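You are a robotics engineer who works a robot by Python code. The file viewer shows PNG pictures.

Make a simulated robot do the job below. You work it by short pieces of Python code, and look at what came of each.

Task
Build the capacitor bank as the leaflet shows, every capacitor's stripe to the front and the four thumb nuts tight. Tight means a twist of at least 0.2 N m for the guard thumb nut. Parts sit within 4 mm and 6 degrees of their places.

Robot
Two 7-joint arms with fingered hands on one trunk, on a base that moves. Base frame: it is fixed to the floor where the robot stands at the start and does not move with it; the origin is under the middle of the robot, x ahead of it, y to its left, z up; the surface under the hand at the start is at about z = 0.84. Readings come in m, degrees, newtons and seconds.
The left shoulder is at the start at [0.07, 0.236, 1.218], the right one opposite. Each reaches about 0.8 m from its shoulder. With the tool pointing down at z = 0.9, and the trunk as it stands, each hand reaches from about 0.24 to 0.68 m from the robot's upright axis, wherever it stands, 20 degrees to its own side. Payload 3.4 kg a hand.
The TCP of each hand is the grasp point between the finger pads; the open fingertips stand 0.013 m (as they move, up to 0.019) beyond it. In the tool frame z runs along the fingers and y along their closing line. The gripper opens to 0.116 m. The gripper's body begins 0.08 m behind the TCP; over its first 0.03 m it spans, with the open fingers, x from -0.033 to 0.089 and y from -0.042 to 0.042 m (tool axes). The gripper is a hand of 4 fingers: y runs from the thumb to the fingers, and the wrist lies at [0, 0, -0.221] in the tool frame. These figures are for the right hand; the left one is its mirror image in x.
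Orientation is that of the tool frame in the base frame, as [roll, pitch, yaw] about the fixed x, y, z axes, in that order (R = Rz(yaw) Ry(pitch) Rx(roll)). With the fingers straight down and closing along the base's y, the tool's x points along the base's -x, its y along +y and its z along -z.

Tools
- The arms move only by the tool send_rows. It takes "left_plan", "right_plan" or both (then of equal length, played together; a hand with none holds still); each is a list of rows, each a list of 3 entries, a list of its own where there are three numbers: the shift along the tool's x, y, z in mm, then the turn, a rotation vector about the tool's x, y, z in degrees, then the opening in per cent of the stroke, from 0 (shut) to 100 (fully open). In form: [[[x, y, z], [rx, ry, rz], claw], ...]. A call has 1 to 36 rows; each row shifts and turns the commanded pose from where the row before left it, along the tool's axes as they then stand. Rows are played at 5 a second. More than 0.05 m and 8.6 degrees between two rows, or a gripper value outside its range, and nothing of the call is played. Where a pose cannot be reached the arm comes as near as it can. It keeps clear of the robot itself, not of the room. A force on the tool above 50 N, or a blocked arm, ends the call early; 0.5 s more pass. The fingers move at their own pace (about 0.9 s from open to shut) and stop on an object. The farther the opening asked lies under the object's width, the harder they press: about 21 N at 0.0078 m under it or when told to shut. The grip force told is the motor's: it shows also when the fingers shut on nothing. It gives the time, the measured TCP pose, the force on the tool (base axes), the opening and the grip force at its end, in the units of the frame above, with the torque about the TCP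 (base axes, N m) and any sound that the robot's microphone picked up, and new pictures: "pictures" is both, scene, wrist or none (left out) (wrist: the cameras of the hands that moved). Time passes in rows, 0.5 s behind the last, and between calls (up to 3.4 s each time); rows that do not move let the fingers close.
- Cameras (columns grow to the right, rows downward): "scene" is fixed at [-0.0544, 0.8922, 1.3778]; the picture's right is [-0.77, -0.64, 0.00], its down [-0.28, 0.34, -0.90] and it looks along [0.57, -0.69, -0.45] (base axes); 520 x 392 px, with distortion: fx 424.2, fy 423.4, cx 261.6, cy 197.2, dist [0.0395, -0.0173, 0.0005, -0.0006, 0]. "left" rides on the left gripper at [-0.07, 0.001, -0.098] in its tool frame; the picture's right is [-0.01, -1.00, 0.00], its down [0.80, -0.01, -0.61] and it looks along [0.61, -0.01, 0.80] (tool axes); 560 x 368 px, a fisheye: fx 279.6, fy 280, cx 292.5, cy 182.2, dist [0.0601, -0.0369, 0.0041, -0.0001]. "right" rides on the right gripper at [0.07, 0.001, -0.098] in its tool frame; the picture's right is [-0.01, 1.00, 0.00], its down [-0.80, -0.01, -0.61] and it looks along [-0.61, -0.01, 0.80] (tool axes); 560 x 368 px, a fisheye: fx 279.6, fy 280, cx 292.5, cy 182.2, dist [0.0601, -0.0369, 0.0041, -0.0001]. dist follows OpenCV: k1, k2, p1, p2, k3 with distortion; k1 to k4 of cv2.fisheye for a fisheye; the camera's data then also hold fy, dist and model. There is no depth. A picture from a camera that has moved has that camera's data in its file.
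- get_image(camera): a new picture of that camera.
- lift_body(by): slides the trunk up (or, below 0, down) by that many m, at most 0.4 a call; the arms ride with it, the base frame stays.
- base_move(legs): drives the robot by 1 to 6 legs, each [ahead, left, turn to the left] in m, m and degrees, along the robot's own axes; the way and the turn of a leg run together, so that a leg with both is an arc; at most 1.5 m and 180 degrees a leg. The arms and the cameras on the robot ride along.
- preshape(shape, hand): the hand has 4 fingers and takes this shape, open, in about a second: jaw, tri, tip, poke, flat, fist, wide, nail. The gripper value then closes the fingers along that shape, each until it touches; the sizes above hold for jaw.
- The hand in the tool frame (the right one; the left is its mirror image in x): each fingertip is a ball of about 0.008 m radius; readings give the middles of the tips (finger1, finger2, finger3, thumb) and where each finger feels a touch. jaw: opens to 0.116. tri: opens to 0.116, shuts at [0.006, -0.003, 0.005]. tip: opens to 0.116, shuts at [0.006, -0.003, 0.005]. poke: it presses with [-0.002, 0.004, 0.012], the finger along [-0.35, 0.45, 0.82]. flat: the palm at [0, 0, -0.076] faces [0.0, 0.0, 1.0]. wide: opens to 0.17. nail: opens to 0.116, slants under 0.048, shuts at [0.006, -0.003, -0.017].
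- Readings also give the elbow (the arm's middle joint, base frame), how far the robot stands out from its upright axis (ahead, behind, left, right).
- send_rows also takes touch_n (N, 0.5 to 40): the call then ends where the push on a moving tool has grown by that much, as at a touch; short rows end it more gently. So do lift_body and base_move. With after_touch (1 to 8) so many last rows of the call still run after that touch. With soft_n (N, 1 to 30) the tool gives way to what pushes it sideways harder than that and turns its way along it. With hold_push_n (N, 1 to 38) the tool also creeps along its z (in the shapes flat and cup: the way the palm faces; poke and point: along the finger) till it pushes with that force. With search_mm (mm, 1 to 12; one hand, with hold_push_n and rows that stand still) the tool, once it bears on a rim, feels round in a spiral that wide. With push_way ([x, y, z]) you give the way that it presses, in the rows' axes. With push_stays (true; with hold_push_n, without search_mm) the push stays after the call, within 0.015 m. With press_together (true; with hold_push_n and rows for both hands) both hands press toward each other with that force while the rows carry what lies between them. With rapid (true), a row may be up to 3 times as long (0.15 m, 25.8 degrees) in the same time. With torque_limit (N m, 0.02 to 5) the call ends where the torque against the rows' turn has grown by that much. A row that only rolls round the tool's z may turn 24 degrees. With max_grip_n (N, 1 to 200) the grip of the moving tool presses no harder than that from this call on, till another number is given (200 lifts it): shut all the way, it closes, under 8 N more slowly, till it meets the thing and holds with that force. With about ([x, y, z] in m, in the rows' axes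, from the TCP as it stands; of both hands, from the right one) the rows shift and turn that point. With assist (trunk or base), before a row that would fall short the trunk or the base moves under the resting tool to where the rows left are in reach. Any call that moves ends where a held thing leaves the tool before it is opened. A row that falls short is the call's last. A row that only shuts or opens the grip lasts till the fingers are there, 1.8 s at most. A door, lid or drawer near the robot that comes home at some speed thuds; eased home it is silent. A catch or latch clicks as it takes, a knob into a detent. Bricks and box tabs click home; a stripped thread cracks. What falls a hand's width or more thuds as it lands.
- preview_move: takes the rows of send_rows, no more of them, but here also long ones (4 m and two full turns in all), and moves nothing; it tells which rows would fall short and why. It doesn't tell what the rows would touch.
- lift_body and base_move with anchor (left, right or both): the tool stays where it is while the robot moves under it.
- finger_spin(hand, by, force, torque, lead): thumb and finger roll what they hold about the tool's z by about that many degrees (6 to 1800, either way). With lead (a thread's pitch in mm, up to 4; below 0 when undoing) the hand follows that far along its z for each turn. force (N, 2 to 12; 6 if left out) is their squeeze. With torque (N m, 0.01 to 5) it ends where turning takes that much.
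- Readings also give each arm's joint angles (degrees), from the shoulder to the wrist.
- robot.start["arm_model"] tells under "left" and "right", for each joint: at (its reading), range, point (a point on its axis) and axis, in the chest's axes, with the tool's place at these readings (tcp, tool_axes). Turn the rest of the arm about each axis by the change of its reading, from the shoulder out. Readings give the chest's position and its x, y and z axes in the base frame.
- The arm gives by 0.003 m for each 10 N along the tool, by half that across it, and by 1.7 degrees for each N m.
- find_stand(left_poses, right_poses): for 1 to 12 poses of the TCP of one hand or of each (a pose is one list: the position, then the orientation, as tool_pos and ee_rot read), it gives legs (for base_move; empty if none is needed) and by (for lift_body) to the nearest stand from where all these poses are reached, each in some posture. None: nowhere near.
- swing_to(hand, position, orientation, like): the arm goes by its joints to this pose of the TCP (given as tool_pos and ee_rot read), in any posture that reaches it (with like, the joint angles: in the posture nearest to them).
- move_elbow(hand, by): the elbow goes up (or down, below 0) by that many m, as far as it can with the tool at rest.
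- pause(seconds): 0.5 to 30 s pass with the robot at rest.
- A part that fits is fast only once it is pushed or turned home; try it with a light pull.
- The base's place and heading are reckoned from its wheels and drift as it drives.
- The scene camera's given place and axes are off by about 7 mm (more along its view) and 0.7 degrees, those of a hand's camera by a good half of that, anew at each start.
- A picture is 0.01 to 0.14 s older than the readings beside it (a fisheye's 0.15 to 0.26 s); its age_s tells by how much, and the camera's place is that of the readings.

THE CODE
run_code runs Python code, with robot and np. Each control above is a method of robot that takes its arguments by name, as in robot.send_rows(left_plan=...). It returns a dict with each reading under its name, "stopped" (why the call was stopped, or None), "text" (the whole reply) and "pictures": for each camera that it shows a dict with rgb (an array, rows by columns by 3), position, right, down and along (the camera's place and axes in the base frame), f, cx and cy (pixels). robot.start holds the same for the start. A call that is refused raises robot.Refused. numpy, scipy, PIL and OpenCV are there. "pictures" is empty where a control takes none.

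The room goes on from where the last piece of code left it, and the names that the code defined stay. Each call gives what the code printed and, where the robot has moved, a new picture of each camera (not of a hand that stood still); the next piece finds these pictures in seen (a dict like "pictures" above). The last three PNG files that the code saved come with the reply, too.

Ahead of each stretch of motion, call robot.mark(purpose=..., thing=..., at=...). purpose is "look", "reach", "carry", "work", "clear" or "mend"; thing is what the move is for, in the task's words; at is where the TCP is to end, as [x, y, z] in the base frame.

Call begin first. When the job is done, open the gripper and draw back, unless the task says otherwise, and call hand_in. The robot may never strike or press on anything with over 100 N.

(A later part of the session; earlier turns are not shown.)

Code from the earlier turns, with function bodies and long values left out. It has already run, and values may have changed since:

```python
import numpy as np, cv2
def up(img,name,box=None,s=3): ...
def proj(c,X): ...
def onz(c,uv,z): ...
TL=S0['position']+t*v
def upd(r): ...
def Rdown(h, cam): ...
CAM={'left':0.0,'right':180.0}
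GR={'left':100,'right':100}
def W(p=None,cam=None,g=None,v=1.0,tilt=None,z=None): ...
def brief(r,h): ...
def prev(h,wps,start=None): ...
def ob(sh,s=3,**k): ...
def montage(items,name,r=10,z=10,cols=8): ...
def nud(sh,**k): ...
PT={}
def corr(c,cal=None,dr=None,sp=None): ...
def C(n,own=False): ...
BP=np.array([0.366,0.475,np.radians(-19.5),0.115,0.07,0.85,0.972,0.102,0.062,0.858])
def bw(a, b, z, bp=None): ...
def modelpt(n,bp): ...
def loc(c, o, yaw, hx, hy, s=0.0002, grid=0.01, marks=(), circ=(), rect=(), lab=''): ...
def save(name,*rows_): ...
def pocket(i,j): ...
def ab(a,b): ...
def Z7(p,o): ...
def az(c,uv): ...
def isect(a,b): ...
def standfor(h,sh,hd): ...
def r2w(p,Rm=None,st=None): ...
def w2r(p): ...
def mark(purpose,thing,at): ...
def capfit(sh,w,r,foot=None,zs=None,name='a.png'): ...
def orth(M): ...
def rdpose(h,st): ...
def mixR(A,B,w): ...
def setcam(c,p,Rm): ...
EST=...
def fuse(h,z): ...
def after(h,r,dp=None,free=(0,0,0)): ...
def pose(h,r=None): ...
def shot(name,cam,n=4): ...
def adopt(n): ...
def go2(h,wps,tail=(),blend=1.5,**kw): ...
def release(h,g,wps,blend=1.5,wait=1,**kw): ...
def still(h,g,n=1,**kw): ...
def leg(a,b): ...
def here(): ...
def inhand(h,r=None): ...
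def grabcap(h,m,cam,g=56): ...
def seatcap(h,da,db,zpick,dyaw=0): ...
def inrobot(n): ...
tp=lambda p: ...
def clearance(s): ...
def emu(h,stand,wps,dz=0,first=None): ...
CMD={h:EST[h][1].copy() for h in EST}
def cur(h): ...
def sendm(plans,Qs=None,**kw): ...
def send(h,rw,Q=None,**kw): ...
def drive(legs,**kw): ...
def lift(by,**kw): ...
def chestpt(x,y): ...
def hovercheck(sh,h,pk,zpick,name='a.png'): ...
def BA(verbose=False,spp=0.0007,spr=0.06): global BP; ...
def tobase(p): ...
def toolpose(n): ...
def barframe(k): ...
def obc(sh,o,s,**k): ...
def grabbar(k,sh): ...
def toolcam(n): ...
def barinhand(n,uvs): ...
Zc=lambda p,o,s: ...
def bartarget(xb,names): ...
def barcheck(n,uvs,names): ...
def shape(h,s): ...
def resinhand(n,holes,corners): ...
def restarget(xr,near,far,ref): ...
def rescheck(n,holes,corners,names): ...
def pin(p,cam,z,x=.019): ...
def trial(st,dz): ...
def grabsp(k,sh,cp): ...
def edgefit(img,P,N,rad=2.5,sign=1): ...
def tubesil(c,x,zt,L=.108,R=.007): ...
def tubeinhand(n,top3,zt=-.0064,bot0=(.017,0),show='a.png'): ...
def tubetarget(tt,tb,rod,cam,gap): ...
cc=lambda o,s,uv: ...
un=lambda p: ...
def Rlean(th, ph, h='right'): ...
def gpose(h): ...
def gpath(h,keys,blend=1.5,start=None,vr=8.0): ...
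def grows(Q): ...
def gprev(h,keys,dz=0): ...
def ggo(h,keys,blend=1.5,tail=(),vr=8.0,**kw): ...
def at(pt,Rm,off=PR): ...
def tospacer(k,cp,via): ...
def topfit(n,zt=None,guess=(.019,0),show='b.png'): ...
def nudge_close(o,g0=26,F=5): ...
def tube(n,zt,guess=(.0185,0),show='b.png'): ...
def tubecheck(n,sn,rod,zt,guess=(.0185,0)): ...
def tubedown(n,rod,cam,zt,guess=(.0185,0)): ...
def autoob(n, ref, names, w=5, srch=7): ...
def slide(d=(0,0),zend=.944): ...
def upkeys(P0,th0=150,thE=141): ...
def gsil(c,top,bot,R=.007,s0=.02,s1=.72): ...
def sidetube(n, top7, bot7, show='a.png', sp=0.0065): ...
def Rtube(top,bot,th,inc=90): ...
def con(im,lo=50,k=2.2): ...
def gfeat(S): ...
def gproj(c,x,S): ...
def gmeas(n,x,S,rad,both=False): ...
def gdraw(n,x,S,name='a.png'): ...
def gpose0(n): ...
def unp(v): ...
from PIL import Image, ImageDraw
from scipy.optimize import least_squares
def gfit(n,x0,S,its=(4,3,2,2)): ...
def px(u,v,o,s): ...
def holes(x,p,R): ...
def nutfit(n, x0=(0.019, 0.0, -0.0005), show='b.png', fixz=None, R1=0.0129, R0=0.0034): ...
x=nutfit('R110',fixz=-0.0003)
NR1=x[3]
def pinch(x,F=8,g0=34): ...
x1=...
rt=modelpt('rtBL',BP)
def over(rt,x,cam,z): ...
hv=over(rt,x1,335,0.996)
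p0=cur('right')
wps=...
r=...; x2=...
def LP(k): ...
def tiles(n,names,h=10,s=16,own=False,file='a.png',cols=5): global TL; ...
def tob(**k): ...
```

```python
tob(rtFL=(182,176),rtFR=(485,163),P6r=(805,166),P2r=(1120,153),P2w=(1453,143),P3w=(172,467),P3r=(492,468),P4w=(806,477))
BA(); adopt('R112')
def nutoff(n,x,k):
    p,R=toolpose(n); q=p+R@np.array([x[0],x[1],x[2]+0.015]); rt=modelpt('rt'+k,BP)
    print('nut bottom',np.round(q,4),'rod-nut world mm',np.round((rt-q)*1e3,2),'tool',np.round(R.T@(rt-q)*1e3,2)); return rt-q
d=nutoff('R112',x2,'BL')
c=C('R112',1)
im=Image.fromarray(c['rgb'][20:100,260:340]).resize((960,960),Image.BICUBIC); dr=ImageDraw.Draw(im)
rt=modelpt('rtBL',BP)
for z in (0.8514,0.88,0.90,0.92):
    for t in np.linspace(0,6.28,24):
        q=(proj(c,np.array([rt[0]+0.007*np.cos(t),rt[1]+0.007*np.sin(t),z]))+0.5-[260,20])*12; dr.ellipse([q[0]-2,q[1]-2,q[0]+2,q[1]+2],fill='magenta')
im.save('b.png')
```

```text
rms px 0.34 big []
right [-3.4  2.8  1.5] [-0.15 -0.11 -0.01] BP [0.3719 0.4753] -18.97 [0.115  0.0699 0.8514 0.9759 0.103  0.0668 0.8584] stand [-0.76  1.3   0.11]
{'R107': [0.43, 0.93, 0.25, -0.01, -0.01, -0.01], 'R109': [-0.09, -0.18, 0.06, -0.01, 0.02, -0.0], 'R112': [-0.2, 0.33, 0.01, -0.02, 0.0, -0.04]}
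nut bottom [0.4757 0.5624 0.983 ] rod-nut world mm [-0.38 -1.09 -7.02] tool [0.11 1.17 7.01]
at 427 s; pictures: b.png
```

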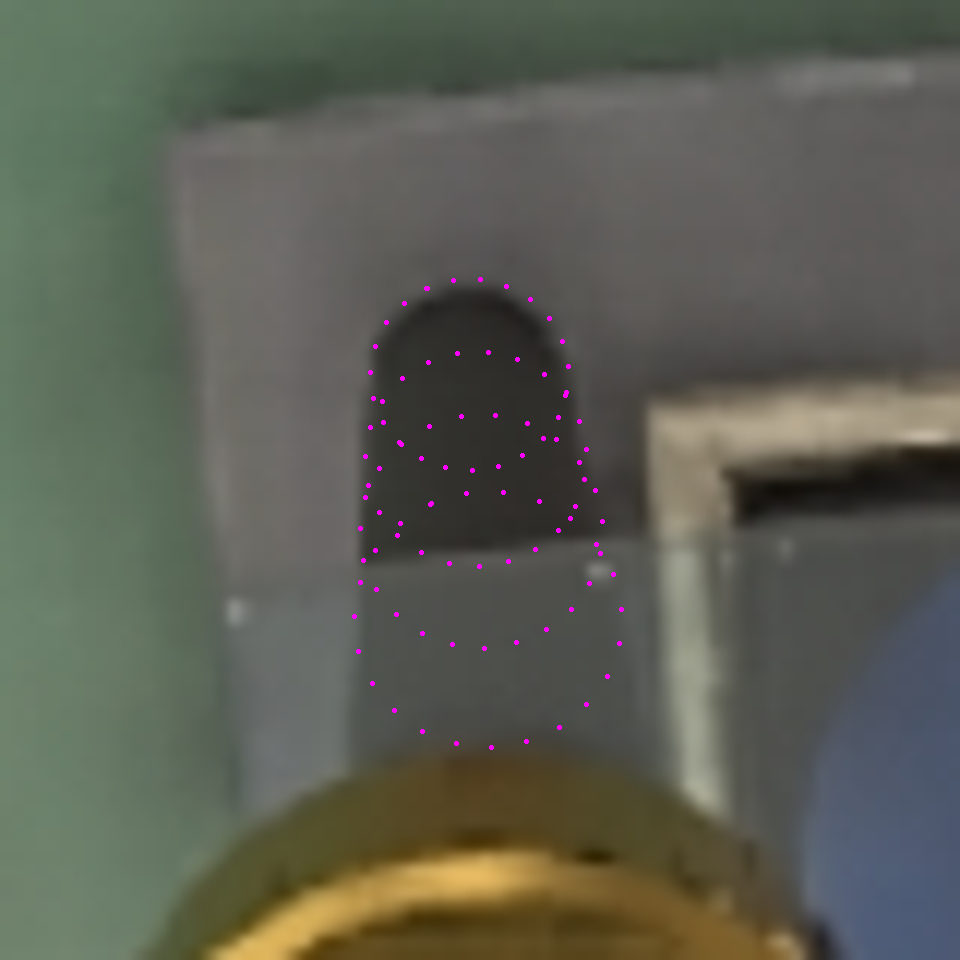

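```python
p0=cur('right'); tx,ty=p0[0]+d[0],p0[1]+d[1]
r=go2('right',[W((tx,ty,p0[2]-0.003),v=0.06),W((tx,ty,p0[2]-0.015),v=0.04)],tail=[0],touch_n=2.5)
print(r['text'][-900:])
shot('R113','right'); x3=nutfit('R113',R1=NR1,show='c.png'); nutoff('R113',x3,'BL')
```

```text
right t 429.7 stop stopped in row 11 (right hand): the force on the tool changed by as much as was asked; the commanded pose now lies on the row's line, as far along as the tool got pos [0.4573 0.5696 0.9821] cam 334.9 tilt [ 0.06 -0.09] F [1.3, -0.5, -1.9] T [-0.02, 0.06, -0.02] w 0.0155 gf 8.0 q [76.7, -7.4, -95.1, 52.7, 81.2, -79.1, -166.9]
    right_touch: [[0.0177, 0.0132, 0.0045], -, -, [0.0193, -0.0129, 0.0043]] | right joints allow a turn about the tool's z of: [340.0, 0.0] | stopped in row 11 (right hand): the force on the tool changed by as much as was asked; the commanded pose now lies on the row's line, as far along as the tool got
0.5, -1.9]
right_wrist_torque: [-0.02, 0.06, -0.02]
right_grip_width: 0.0155
right_grip_force: 8.0
right_shape: tip
right_fingertips: [[0.0192, 0.0191, 0.0045], [-0.0192, 0.0044, 0.0045], [-0.0191, -0.0065, 0.0047], [0.0177, -0.0189, 0.0037]]
right_touch: [[0.0177, 0.0132, 0.0045], -, -, [0.0193, -0.0129, 0.0043]]
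right_joint angles: [76.7, -7.4, -95.1, 52.7, 81.2, -79.1, -166.9]
right_elbow: [0.3615, 0.2784, 1.2654]
right joints allow a turn about the tool's z of: [340.0, 0.0]
trunk travel left (down, up): [-0.835, 0.105]
robot x, y, heading: [0.0007, 0.3517, 16.1]
stands out: [0.578, 0.263, 0.486, 0.293]
chest position: [0.0028, 0.3556, 1.3284]
chest axes: [[0.96, 0.28, -0.0021], [-0.28, 0.96, -0.0013], [0.0016, 0.0018, 1.0]]
stopped in row 11 (right hand): the force on the tool changed by as much as was asked; the commanded pose now lies on the row's line, as far along as the tool got
nut in tool mm [ 2.024e+01 -2.000e-02 -3.200e-01  1.272e+01  3.290e+00] rms 0.78
nut bottom [0.4758 0.561  0.9661] rod-nut world mm [-0.44  0.28  9.82] tool [-0.48 -0.11 -9.82]
at 430 s; pictures: scene, right, c.png
```

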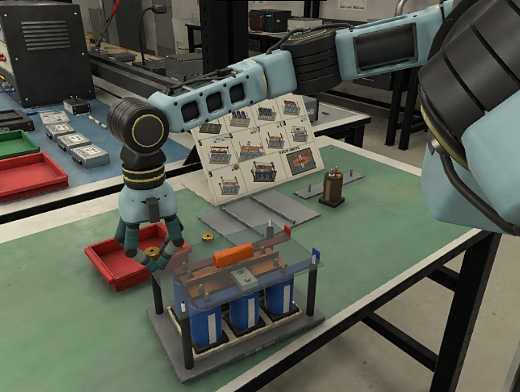

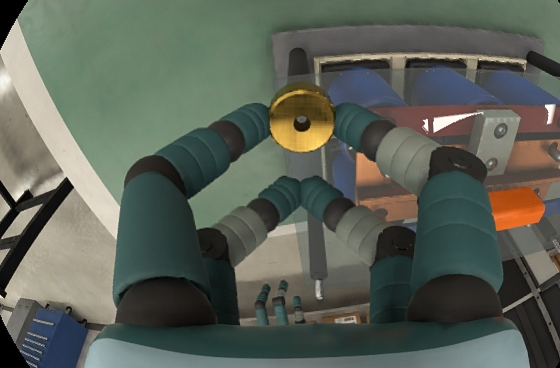

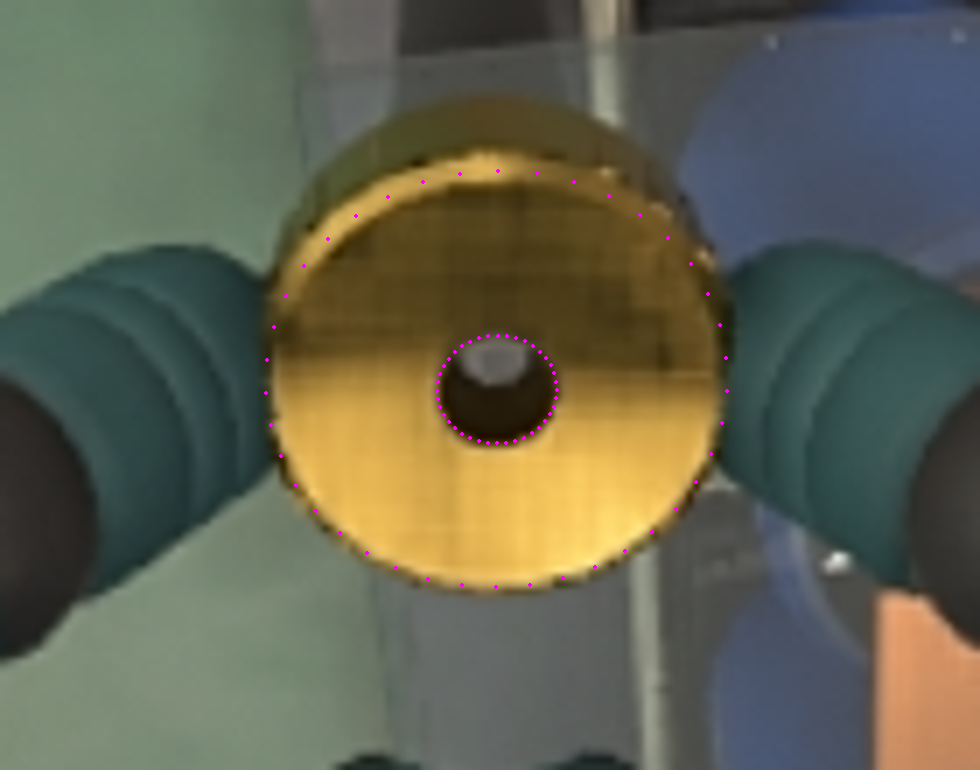

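```python
LASTQ={'right':r['right_joint angles'][6]}
def raw(h,r,g=None,q7=None):
    r=upd(r); after(h,r); CMD[h]=EST[h][1].copy()
    Rm=EST[h][1]; cm=np.degrees(np.arctan2(Rm[1,0],Rm[0,0]))
    exp=CAM0-(r[h+'_joint angles'][6]-q7)
    CAM[h]=cm+360*np.round((exp-cm)/360)
    if g is not None: GR[h]=g
    brief(r,h); return r
def rollrows(ang,step,g,dz=0):
    n=int(np.ceil(abs(ang)/step-1e-9)); return [[[0,0,dz/n],[0,0,ang/n],g] for _ in range(n)]
def turn(rows,q7,ab=(0.0197,0,0),**kw):
    global CAM0
    CAM0=CAM['right']
    r=robot.send_rows(right_plan=rows,about=list(ab),**kw)
    return raw('right',r,rows[-1][2],q7)
mark('work','thumb nut',list(cur('right')[:3]))
z0=r['right_tool_pos'][2]
r=turn(rollrows(325,15,0)+[[[0,0,0],[0,0,0],0]]*2,r['right_joint angles'][6],hold_push_n=2,torque_limit=0.15,max_grip_n=10)
print(r['right_tool_pos'][2]-z0, cur('right'))
print(r['text'][-900:])
shot('R114','right'); x4=nutfit('R114',R1=NR1,show='c.png'); nutoff('R114',x4,'BL')
```

```text
Traceback (most recent call last):
  File "code177", line 18, in <module>
    r=turn(rollrows(325,15,0)+[[[0,0,0],[0,0,0],0]]*2,r['right_joint angles'][6],hold_push_n=2,torque_limit=0.15,max_grip_n=10)
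  File "code177", line 14, in turn
    r=robot.send_rows(right_plan=rows,about=list(ab),**kw)
Refused: row 1 steps farther than a row can; nothing moved
at 430 s; pictures: scene
```

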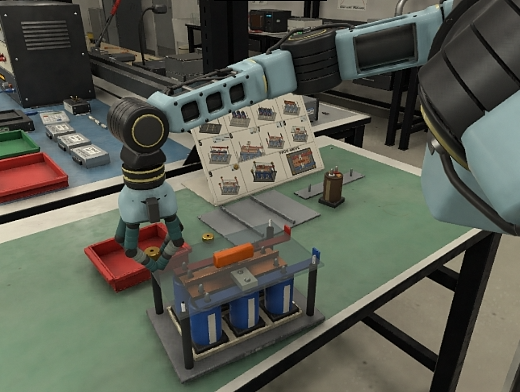

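```python
r=turn(rollrows(306,8.5,0),r['right_joint angles'][6],hold_push_n=2,torque_limit=0.15,max_grip_n=10)
print(r['right_tool_pos'][2]-z0, cur('right'))
print(r['text'][-900:])
shot('R114','right'); x4=nutfit('R114',R1=NR1,show='c.png'); nutoff('R114',x4,'BL')
```

```text
right t 437.6 stop None pos [0.4565 0.5528 0.9802] cam 28.9 tilt [ 0.15 -0.26] F [1.2, -1.6, 2.1] T [0.02, -0.04, 0.0] w 0.0152 gf 9.7 q [57.8, -6.3, -64.2, 58.9, 47.5, -94.7, 133.2]
    right_touch: [[0.0181, 0.0131, 0.0039], -, -, [0.0189, -0.0137, 0.004]] | right joints allow a turn about the tool's z of: [50.0, -310.0]
-0.0019000000000000128 [ 0.45654507  0.55280715  0.9802     28.91355994  0.14504687 -0.26260504
  0.        ]
2, 114.3, -144.8, 65.0, -8.3]
left_elbow: [-0.1813, 0.7334, 1.1686]
right_tool_pos: [0.4577, 0.5506, 0.9802]
right_ee_rot: [180.0, -0.3, 28.8]
right_ft_force: [1.2, -1.6, 2.1]
right_wrist_torque: [0.02, -0.04, 0.0]
right_grip_width: 0.0152
right_grip_force: 9.7
right_shape: tip
right_fingertips: [[0.0192, 0.0191, 0.0045], [-0.0192, 0.0044, 0.0045], [-0.0191, -0.0065, 0.0047], [0.0182, -0.0179, 0.0034]]
right_touch: [[0.0181, 0.0131, 0.0039], -, -, [0.0189, -0.0137, 0.004]]
right_joint angles: [57.8, -6.3, -64.2, 58.9, 47.5, -94.7, 133.2]
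right_elbow: [0.3431, 0.2656, 1.1967]
right joints allow a turn about the tool's z of: [50.0, -310.0]
trunk travel left (down, up): [-0.835, 0.105]
robot x, y, heading: [0.0007, 0.3516, 16.1]
stands out: [0.591, 0.263, 0.486, 0.293]
chest position: [0.0021, 0.3556, 1.3283]
chest axes: [[0.96, 0.28, -0.0016], [-0.28, 0.96, -0.0011], [0.0012, 0.0016, 1.0]]
nut in tool mm [20.31  0.13 -1.84 12.72  3.28] rms 0.63
nut bottom [0.475  0.5613 0.9664] rod-nut world mm [0.41 0.06 9.52] tool [ 0.42  0.14 -9.51]
at 438 s; pictures: scene, right, c.png
```

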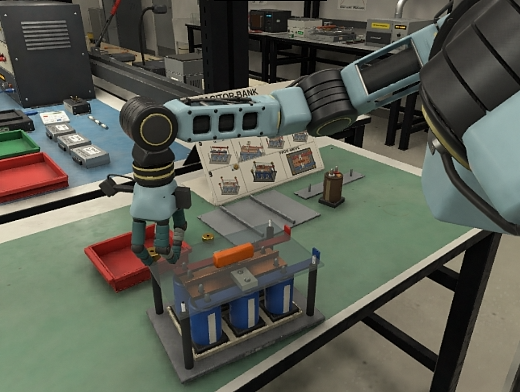

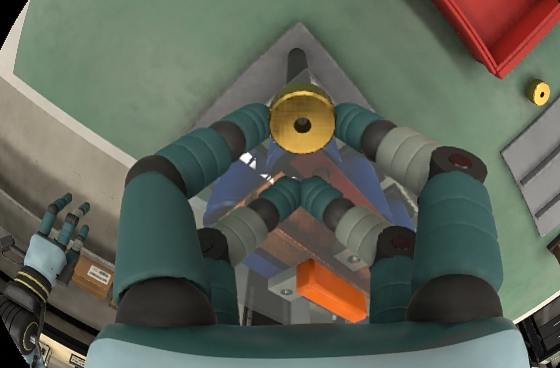

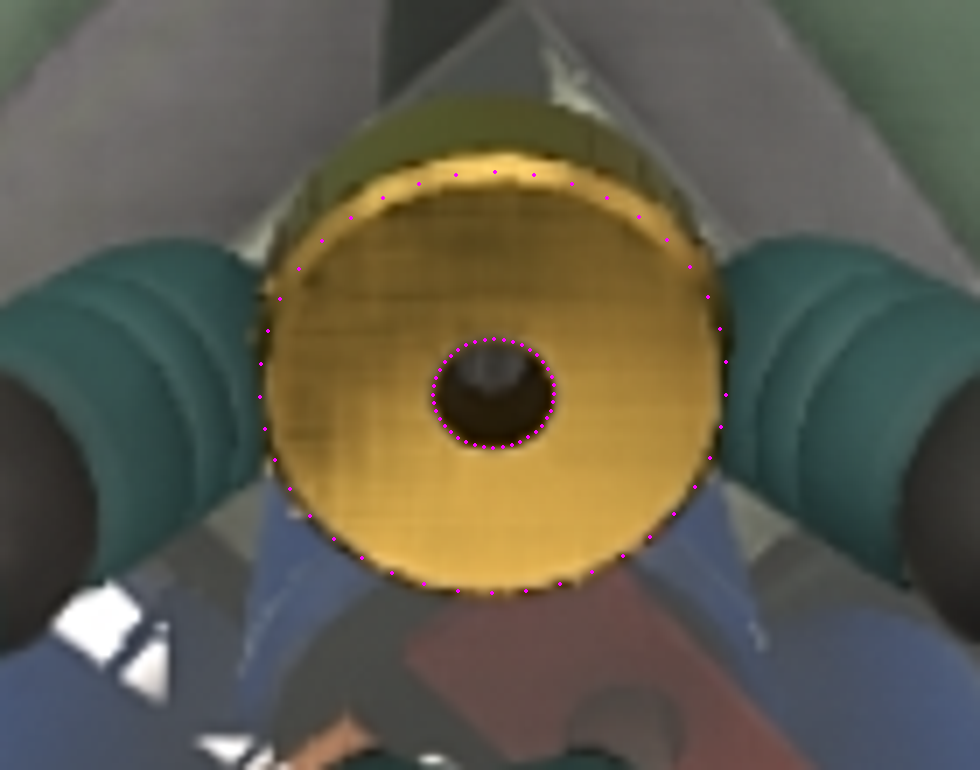

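```python
def spin(by,**kw):
    global CAM0,r
    CAM0=CAM['right']; q7=r['right_joint angles'][6]
    r=robot.finger_spin(hand='right',by=by,**kw)
    raw('right',r,None,q7)
    t=r['text'].split('\n')
    print([l for l in t if not l.startswith(('left_','chest','stands','trunk','robot x','right_elbow','right_ee','right_joint','right_tool','right_ft','right_wrist','right_grip','right_shape'))])
    return r
r=spin(15,force=6,lead=1.0,torque=0.25)
shot('R115','right'); x5=nutfit('R115',R1=NR1,show='c.png'); nutoff('R115',x5,'BL')
```

```text
right t 443.1 stop None pos [0.4567 0.5524 0.9779] cam 13.9 tilt [ 0.14 -0.58] F [-0.2, 0.1, -1.0] T [0.01, 0.0, 0.02] w 0.0237 gf 0.1 q [53.5, -8.3, -57.6, 59.2, 39.2, -97.1, 145.4]
    right_mean force: [-0.37, 1.49, 0.29] | right_touch: [-, -, -, [0.0188, -0.0165, 0.0041]] | fingers rolled: 15.0 | strokes: 1
['t: 443.1', 'right_mean force: [-0.37, 1.49, 0.29]', 'right_fingertips: [[0.0192, 0.0191, 0.0045], [-0.0192, 0.0098, 0.004], [-0.0191, -0.0098, 0.0044], [0.0179, -0.0254, 0.0043]]', 'right_touch: [-, -, -, [0.0188, -0.0165, 0.0041]]', 'fingers rolled: 15.0', 'strokes: 1']
nut in tool mm [19.94 -4.35 -2.41 12.72  3.33] rms 0.74
nut bottom [0.4761 0.561  0.9655] rod-nut world mm [-0.72  0.37 10.39] tool [ -0.49  -0.54 -10.4 ]
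at 443 s; pictures: scene, right, c.png
```

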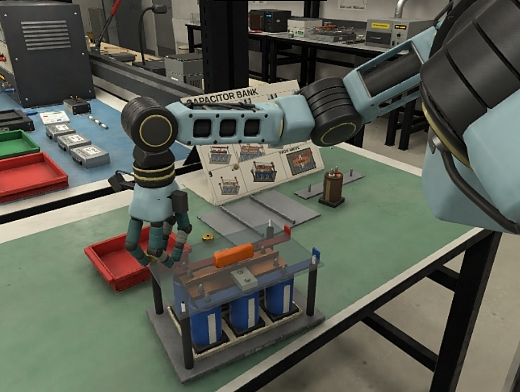

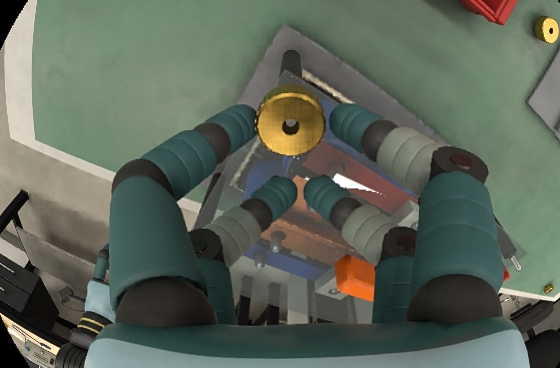

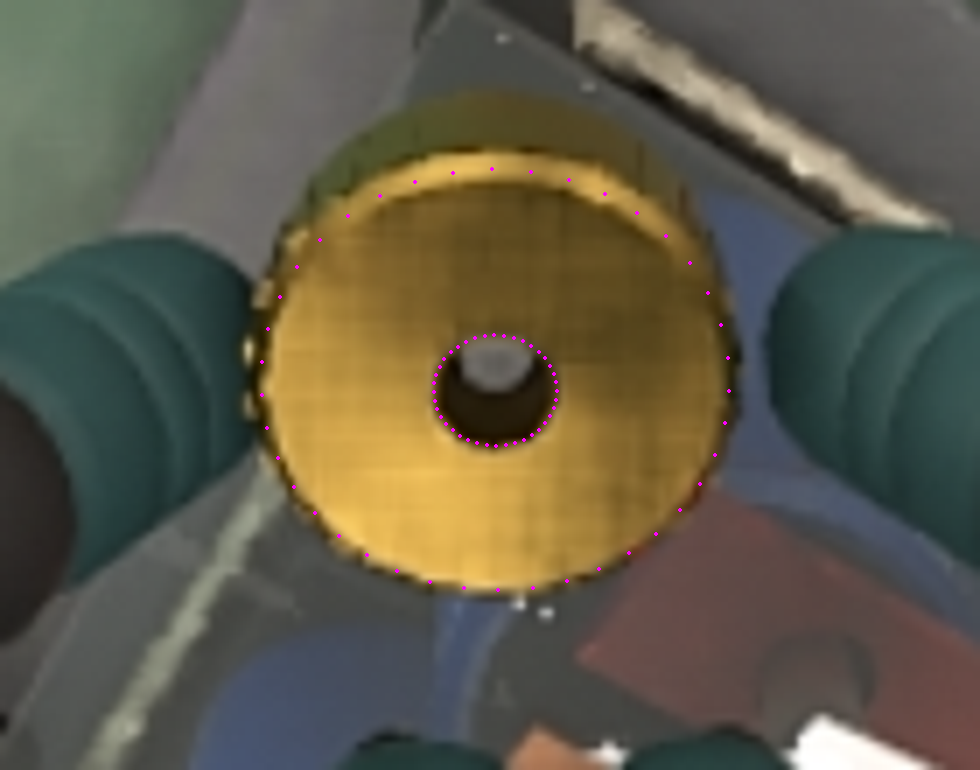

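```python
def rows_(rows,**kw):
    global CAM0,r
    CAM0=CAM['right']; q7=r['right_joint angles'][6]
    r=robot.send_rows(right_plan=rows,**kw)
    return raw('right',r,rows[-1][2],q7)
Z=[0,0,0]
rows=[[[0,-4.2,-1],Z,32],[[10,0,-1.5],Z,32],[[9.7,0,0],Z,22]]+rollrows(-312,24,15)+[[Z,Z,15]]*2
print(robot.preview_move(right_plan=rows)['text'][:300])
mark('work','thumb nut',[rt[0],rt[1],0.9805])
rows_(rows)
shot('R116','right'); x6=nutfit('R116',x0=(0,0,0),R1=NR1,show='c.png'); nutoff('R116',x6,'BL')
```

```text
every row is in reach
right fingertips at the last pose, as now bent (base frame): [[0.481, 0.533, 0.978], [0.456, 0.562, 0.978], [0.466, 0.578, 0.978], [0.505, 0.57, 0.978]]
right t 447.1 stop None pos [0.4742 0.5611 0.9808] cam 325.6 tilt [ 0.22 -0.03] F [0.6, 0.0, 0.1] T [-0.02, 0.01, -0.01] w 0.0177 gf 0.1 q [70.8, -7.0, -83.4, 49.5, 69.6, -84.0, -162.9]
    right_mean force: [0.42, -0.06, -0.09] | right joints allow a turn about the tool's z of: [340.0, -10.0]
nut in tool mm [-1.78 -0.12  1.49 12.72  3.22] rms 0.26
nut bottom [0.4738 0.5614 0.9642] rod-nut world mm [ 1.61 -0.08 11.77] tool [  1.37  -0.87 -11.77]
at 447 s; pictures: scene, right, c.png
```

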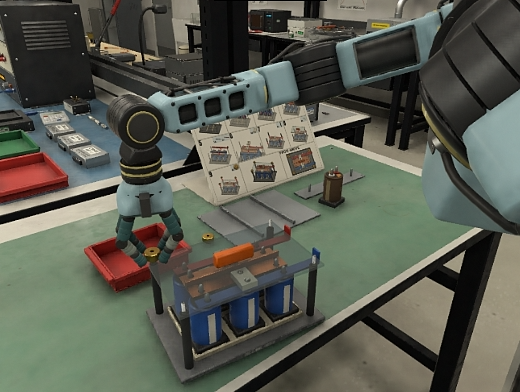

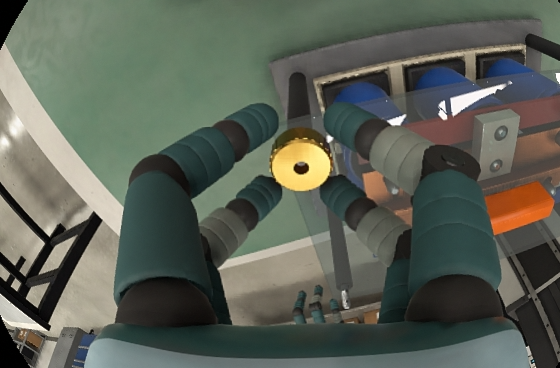

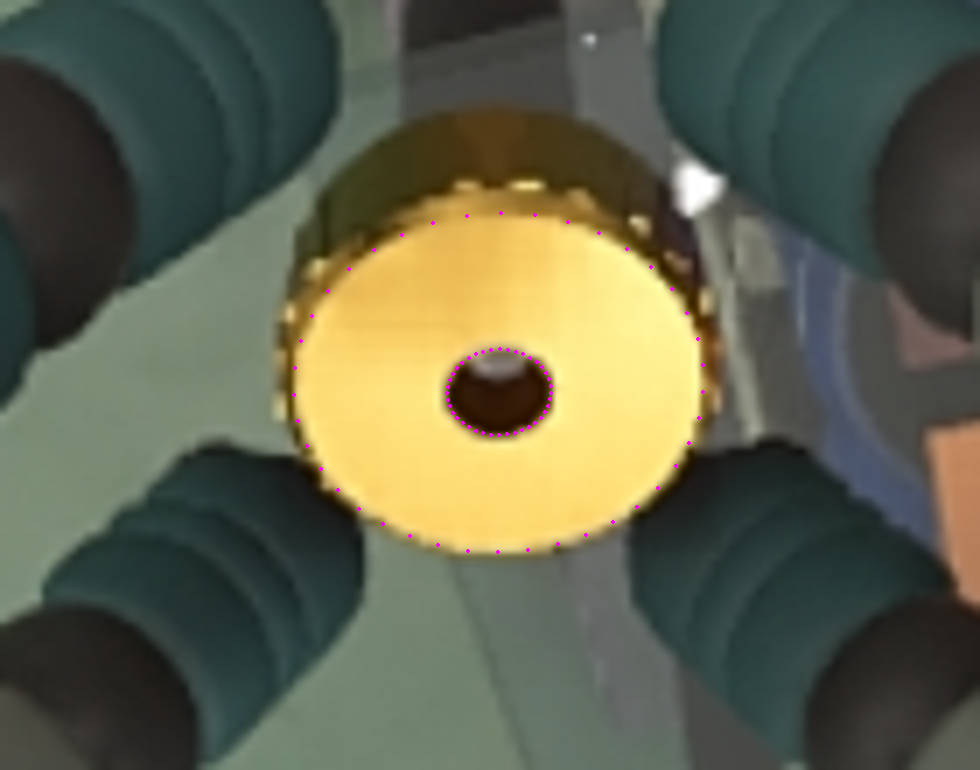

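```python
tiles('R116',['rtFL','rtFR','P6r','P2r','P2w','P3w','P3r','P1r','rtBR'])
up(C('R116')['rgb'],'b.png',None,3)
```

```text
at 447 s; pictures: a.png, b.png
```

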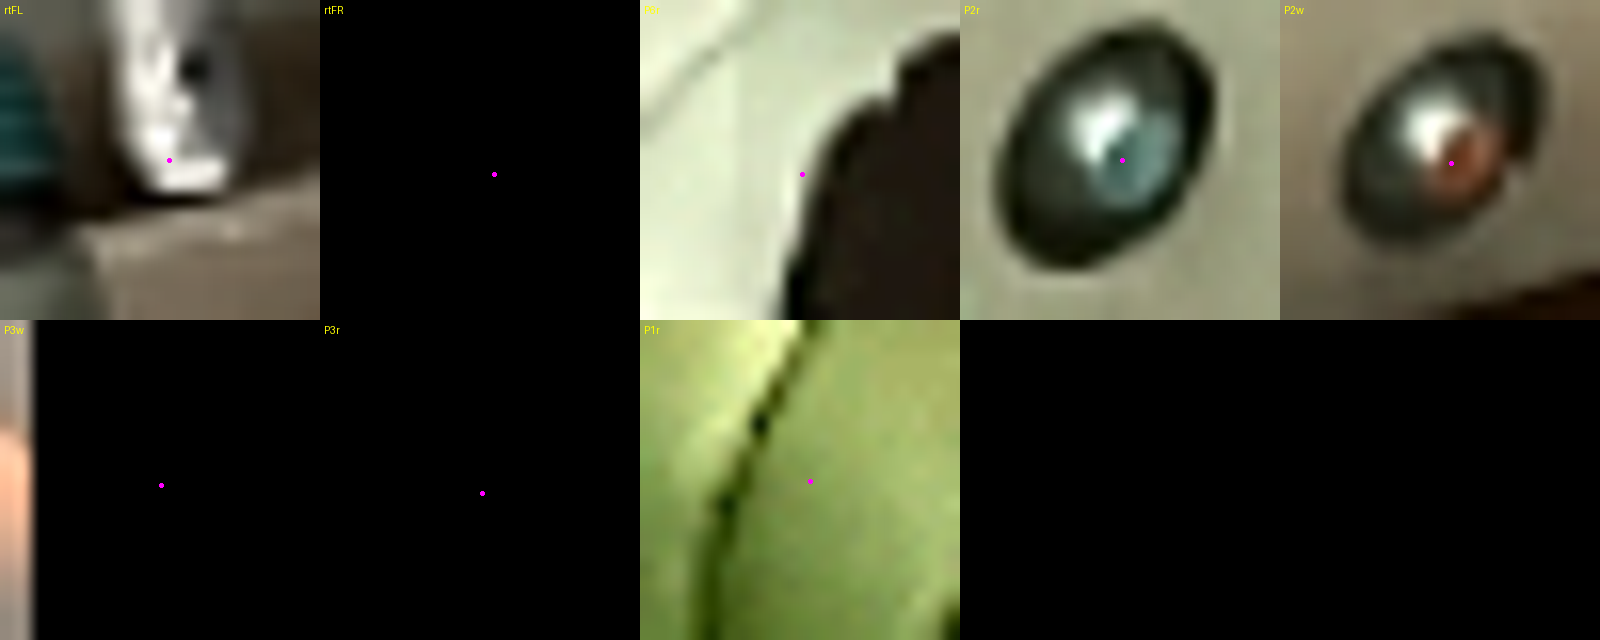

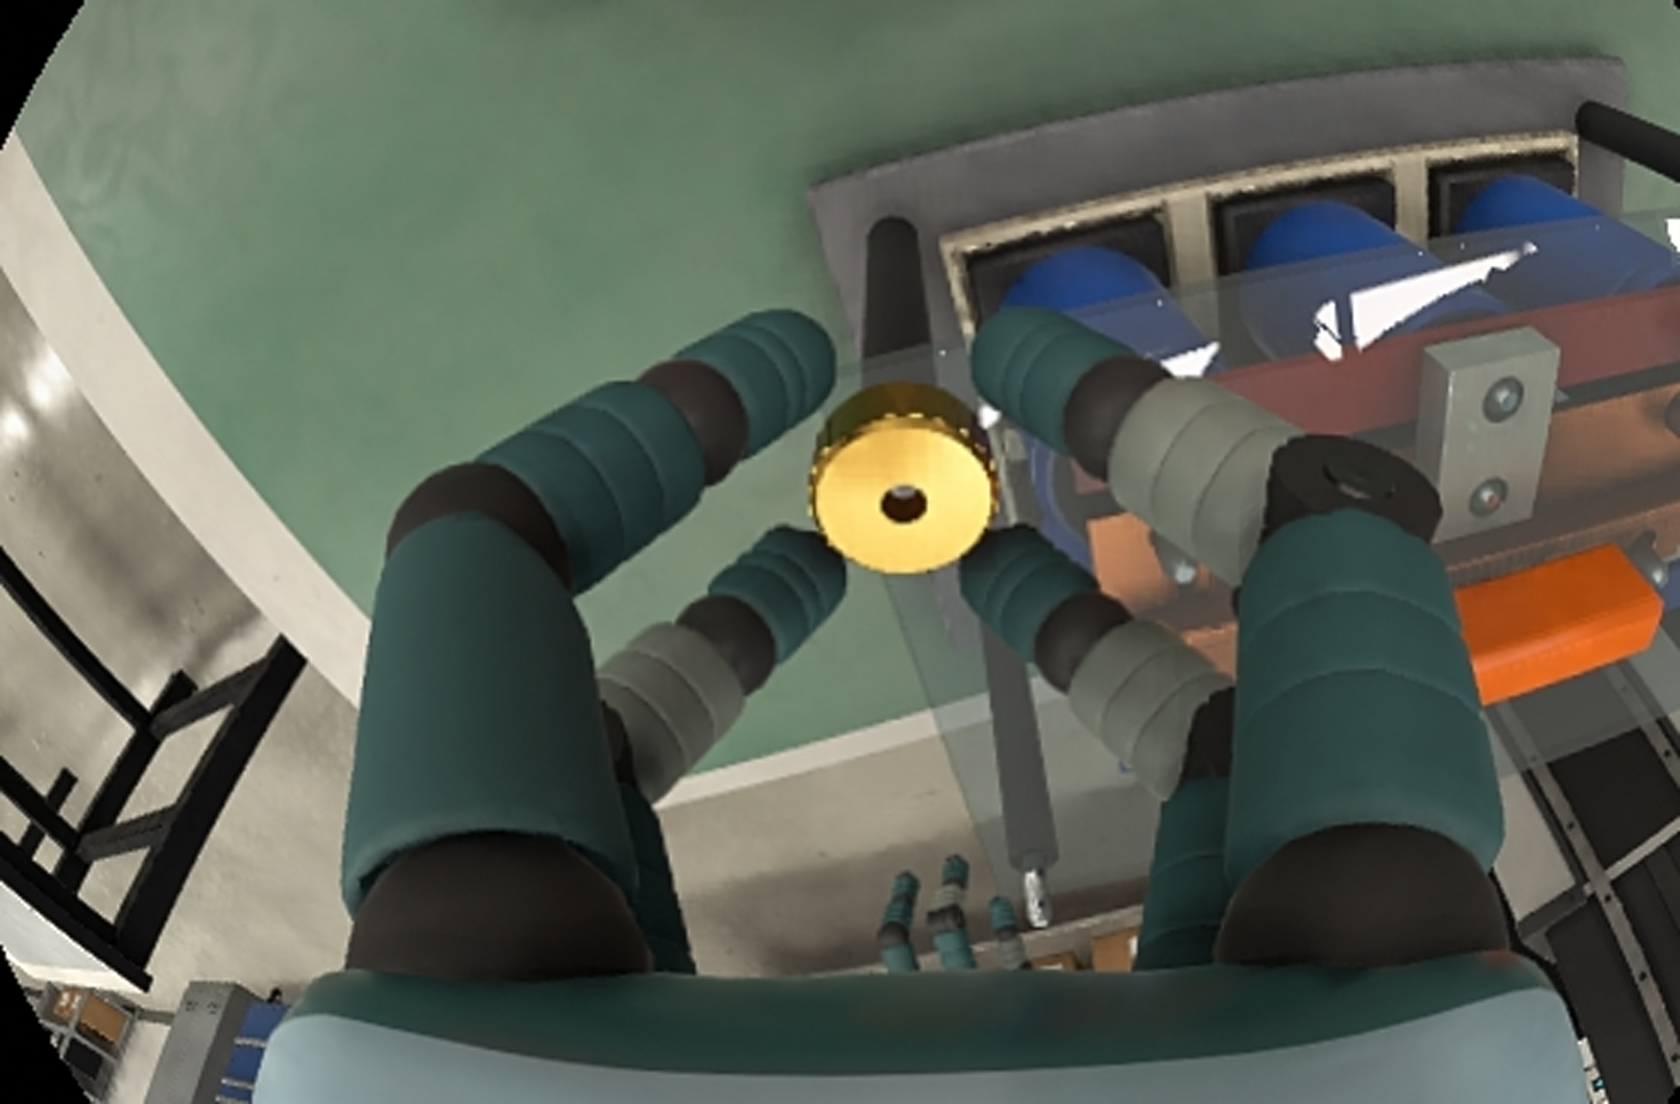

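```python
tob(rtFL=(190,175),P2r=(1138,160),P2w=(1462,163))
ob('R116',s=3,P1w=(1186,573))
BA(); adopt('R116')
def nutz(n,x,k):
    # ray through the hole's centre against the rod axis -> height of the nut's top
    p,R=toolpose(n); cpos=toolcam(n)['position']; a=p+R@np.array(cpos); b=p+R@np.array(x[:3]); dd=b-a; rt=modelpt('rt'+k,BP)
    t=((rt[:2]-a[:2])@dd[:2])/(dd[:2]@dd[:2]); q=a+t*dd
    print('nut top z',round(q[2],4),'in tool',np.round(R.T@(q-p)*1e3,2),'miss',np.round((rt-q)[:2]*1e3,2),'R1',round(x[3]*t*1e3,2),'R0',round(x[4]*t*1e3,2)); return q
nutz('R116',x6,'BL'); print(cur('right'))
for n,x in (('R113',x3),('R114',x4),('R115',x5)): nutz(n,x,'BL')
```

```text
rms px 0.34 big []
right [-3.5  2.8  1.5] [-0.15 -0.11 -0.01] BP [0.3719 0.4753] -18.97 [0.1149 0.0699 0.8514 0.976  0.103  0.0668 0.8584] stand [-0.73  1.37  0.11]
{'R109': [-0.14, -0.21, 0.07, -0.01, 0.02, -0.0], 'R112': [-0.22, 0.26, 0.02, -0.02, 0.01, -0.04], 'R116': [0.27, 0.53, -0.31, -0.01, -0.02, -0.02]}
nut top z 0.9809 in tool [-0.37 -0.18 -0.56] miss [0.07 0.11] R1 12.46 R0 3.15
[ 4.75498324e-01  5.60837856e-01  9.80316400e-01  3.25609837e+02
  2.21524531e-01 -3.04440724e-02  1.50000000e+01]
nut top z 0.9801 in tool [1.976e+01 1.000e-02 6.900e-01] miss [0.03 0.08] R1 12.86 R0 3.32
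nut top z 0.9822 in tool [20.67  0.11 -2.59] miss [ 0.11 -0.17] R1 12.63 R0 3.26
nut top z 0.9795 in tool [19.4  -4.37 -1.31] miss [-0.1   0.46] R1 12.87 R0 3.37
at 447 s; pictures: none, as the robot has not moved
```

```python
rows_([[Z,Z,0]]*2,max_grip_n=20)
print(r['right_fingertips'])
shot('R117','right'); up(C('R117')['rgb'],'a.png',(220,80,380,230),6)
tc_=r.get('right_touch')
if tc_ is not None and str(tc_).count('[')>=4:
    rows_(rollrows(312,24,0),torque_limit=0.2)
    print(r['right_fingertips'])
    shot('R118','right'); up(C('R118')['rgb'],'b.png',(220,80,380,230),6)
```

```text
right t 448.6 stop None pos [0.4769 0.5608 0.9812] cam 325.5 tilt [0.14 0.03] F [-1.3, 0.1, 0.0] T [0.03, 0.03, 0.02] w 0.0002 gf 13.8 q [70.7, -7.3, -83.4, 49.1, 69.6, -83.9, -162.9]
    right_mean force: [-0.6, -0.04, 0.03] | right joints allow a turn about the tool's z of: [340.0, -10.0]
[[0.0194, 0.0047, 0.0042], [-0.0194, 0.0064, 0.0041], [-0.0193, -0.0054, 0.0023], [0.0191, -0.0062, 0.0032]]
at 449 s; pictures: scene, right, a.png
```

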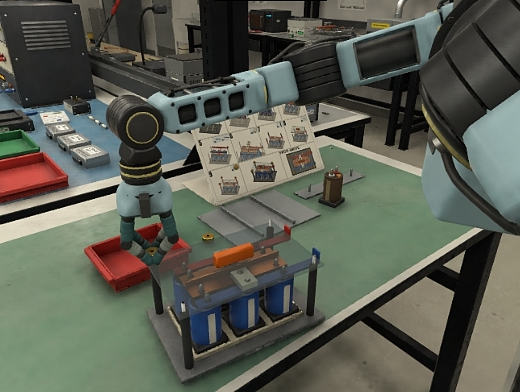

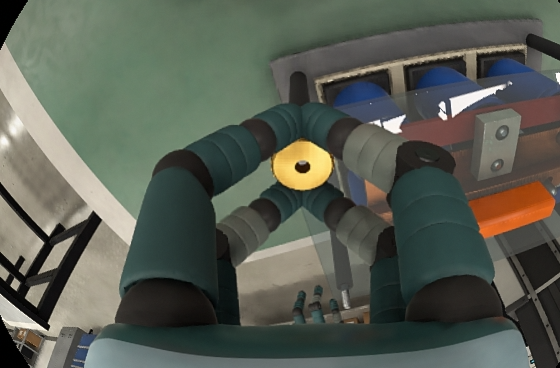

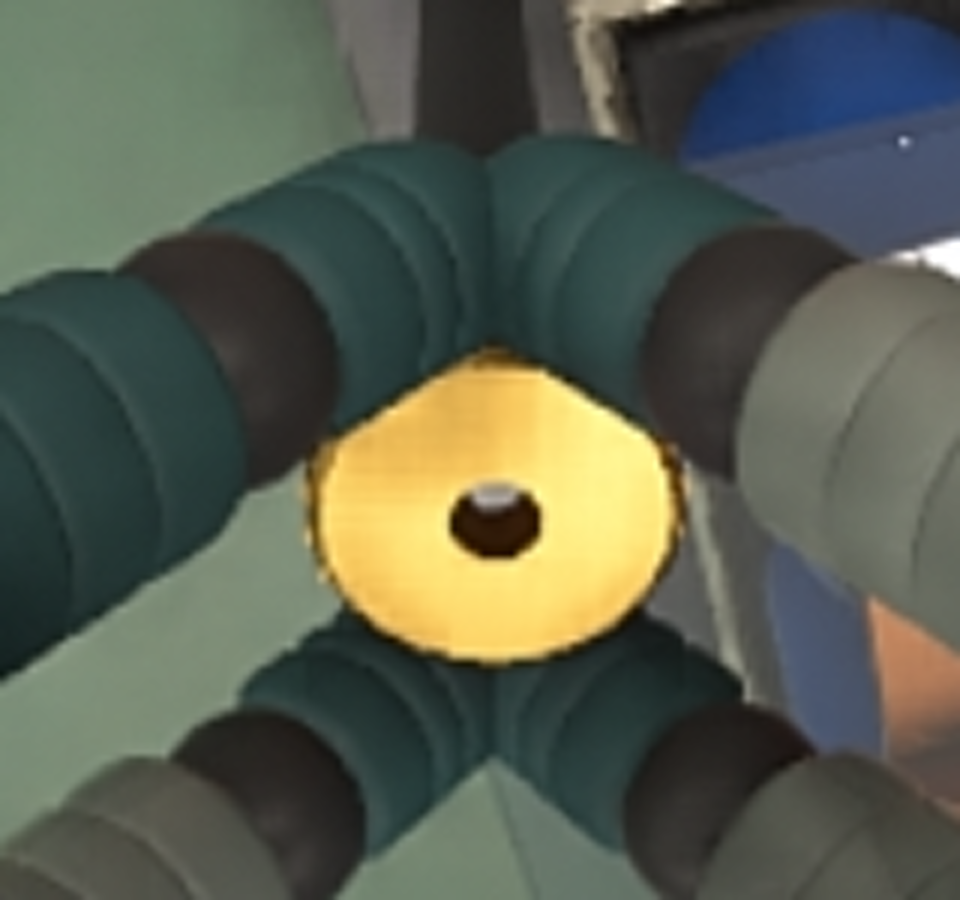

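```python
rows_(rollrows(312,24,0),torque_limit=0.2)
print(r['right_fingertips'])
shot('R118','right'); up(C('R118')['rgb'],'b.png',(220,80,380,230),6)
a=np.hstack([np.array(Image.fromarray(C(n)['rgb'][130:200,262:342]).resize((800,700),Image.BICUBIC)) for n in ('R117','R118')]); Image.fromarray(a).save('a.png')
```

```text
right t 451.9 stop None pos [0.4744 0.5619 0.981 ] cam 13.6 tilt [ 0.24 -0.15] F [-2.3, -1.1, 0.3] T [0.01, 0.04, 0.02] w 0.0002 gf 19.8 q [57.7, -11.8, -56.8, 49.5, 40.6, -94.4, 142.0]
    right joints allow a turn about the tool's z of: [30.0, -320.0]
[[0.0184, 0.0052, 0.0035], [-0.0187, 0.0045, 0.0036], [-0.0196, -0.003, 0.0028], [0.0191, -0.005, 0.003]]
at 452 s; pictures: scene, right, b.png, a.png
```

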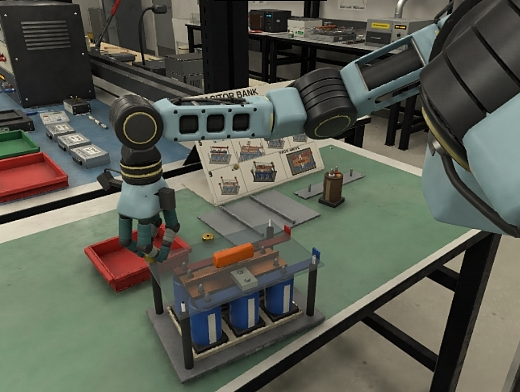

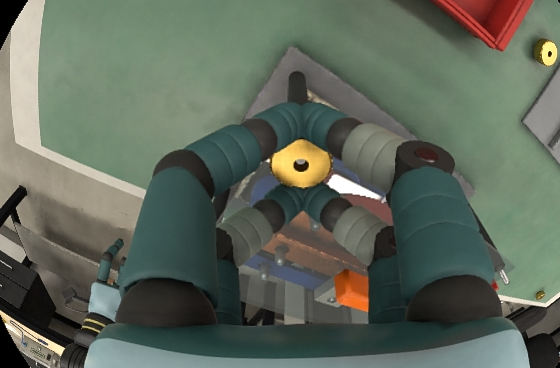

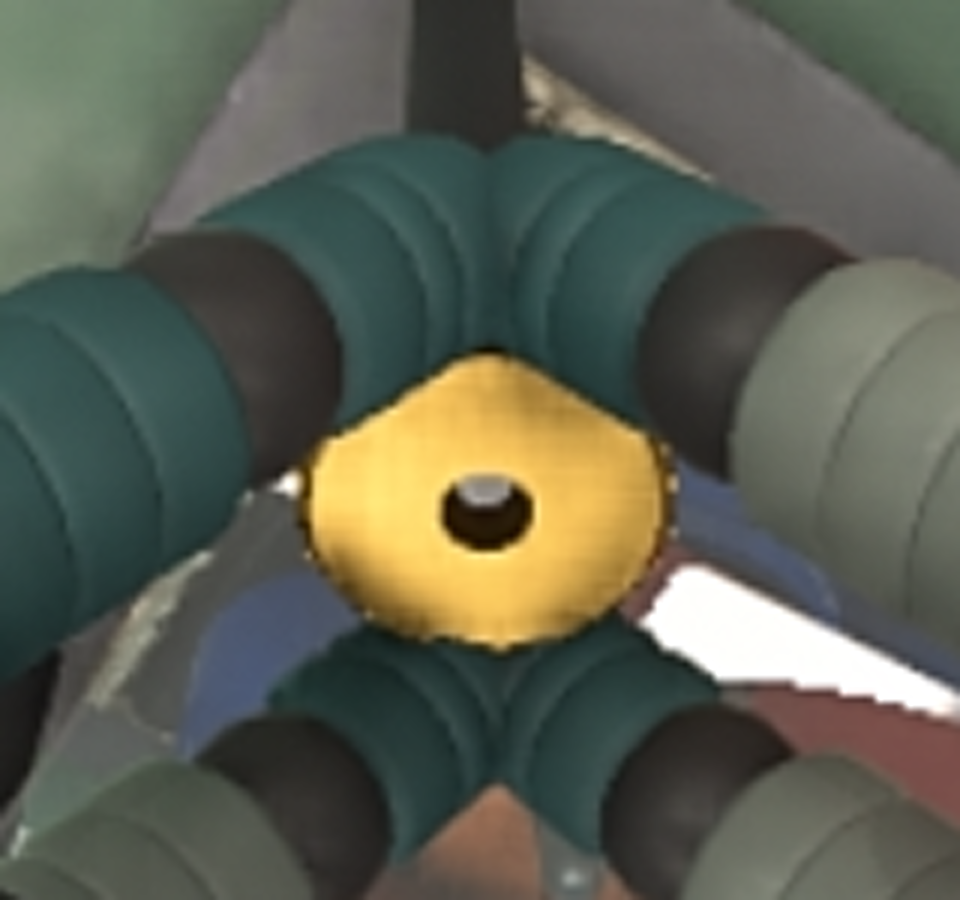

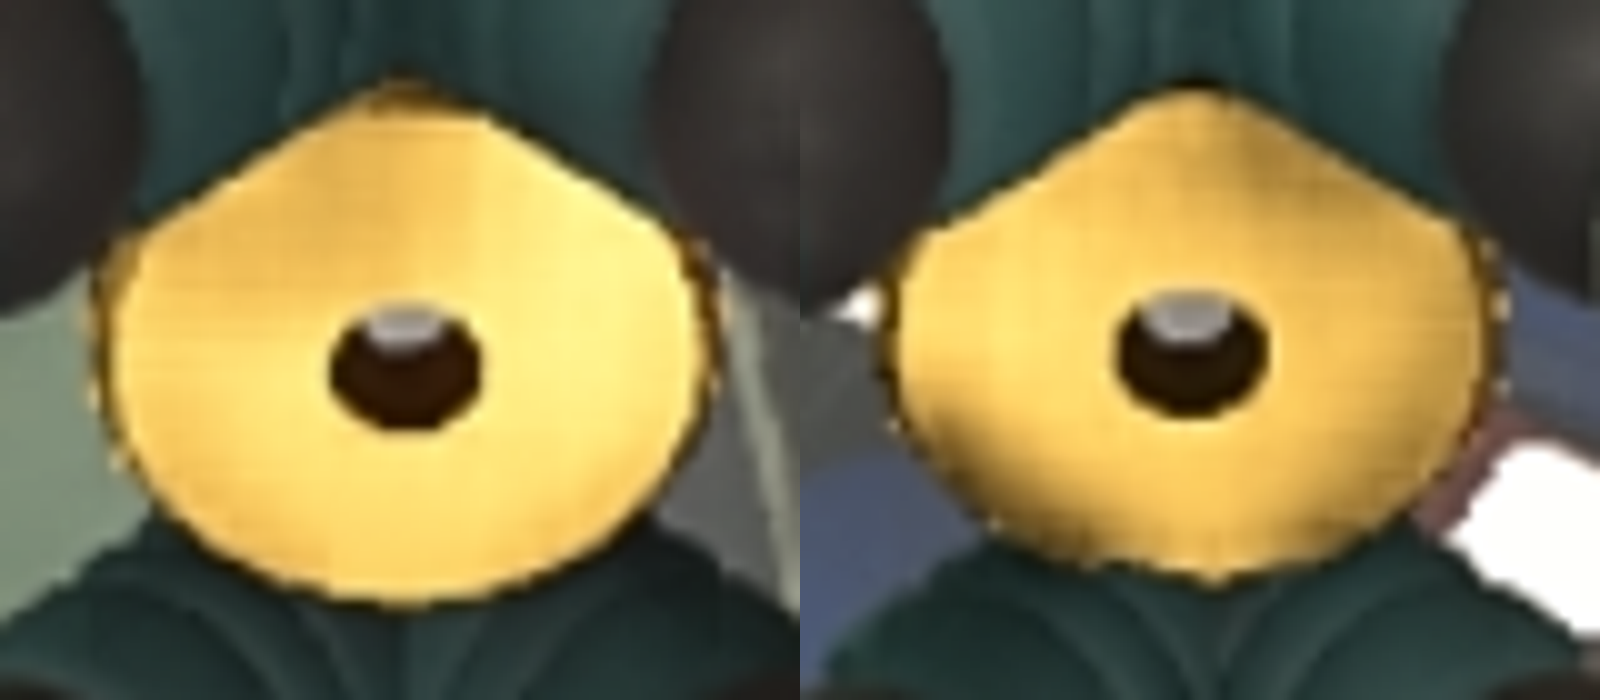

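```python
rows_([[Z,Z,15]]+rollrows(-312,24,15)+[[Z,Z,15]]*2)
shot('R119','right'); x7=nutfit('R119',x0=(0,0,0),R1=0.0124,show='c.png')
autoob('R119','R116',['rtFL','P2r','P2w','P1w'],5); BA(); adopt('R119')
nutz('R119',x7,'BL'); nutz('R116',x6,'BL')
a=np.hstack([np.array(Image.fromarray(C(n)['rgb'][125:200,262:342]).resize((800,750),Image.BICUBIC)) for n in ('R116','R119')]); Image.fromarray(a).save('a.png')
```

```text
right t 456.0 stop None pos [0.4747 0.5606 0.9821] cam 325.8 tilt [ 0.11 -0.2 ] F [-0.1, -0.5, -0.2] T [-0.01, -0.01, -0.02] w 0.0185 gf 0.0 q [72.3, -6.8, -85.9, 49.9, 72.3, -83.2, -162.3]
    right_mean force: [0.02, 0.45, -0.06] | right joints allow a turn about the tool's z of: [340.0, -10.0]
nut in tool mm [ 0.78 -0.14 -0.38 12.4   3.16] rms 0.33
{'rtFL': 0.87, 'P2r': 0.97, 'P2w': 0.96, 'P1w': 0.99}
rms px 0.34 big [(('R119', 'rtFL'), [-1.1, -1.3])]
right [-3.5  2.9  1.6] [-0.14 -0.11 -0.  ] BP [0.3719 0.4753] -18.96 [0.1149 0.0699 0.8515 0.976  0.103  0.0668 0.8584] stand [-0.72  1.46  0.1 ]
{'R112': [-0.17, 0.18, 0.02, -0.02, 0.01, -0.04], 'R116': [0.31, 0.43, -0.33, -0.01, -0.02, -0.02], 'R119': [-0.15, 0.86, -0.25, -0.03, -0.01, -0.06]}
nut top z 0.9809 in tool [ 0.37 -0.13  0.22] miss [-0.14 -0.23] R1 12.48 R0 3.18
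nut top z 0.9808 in tool [-0.43 -0.17 -0.47] miss [0.05 0.09] R1 12.48 R0 3.15
at 456 s; pictures: scene, right, c.png, a.png
```

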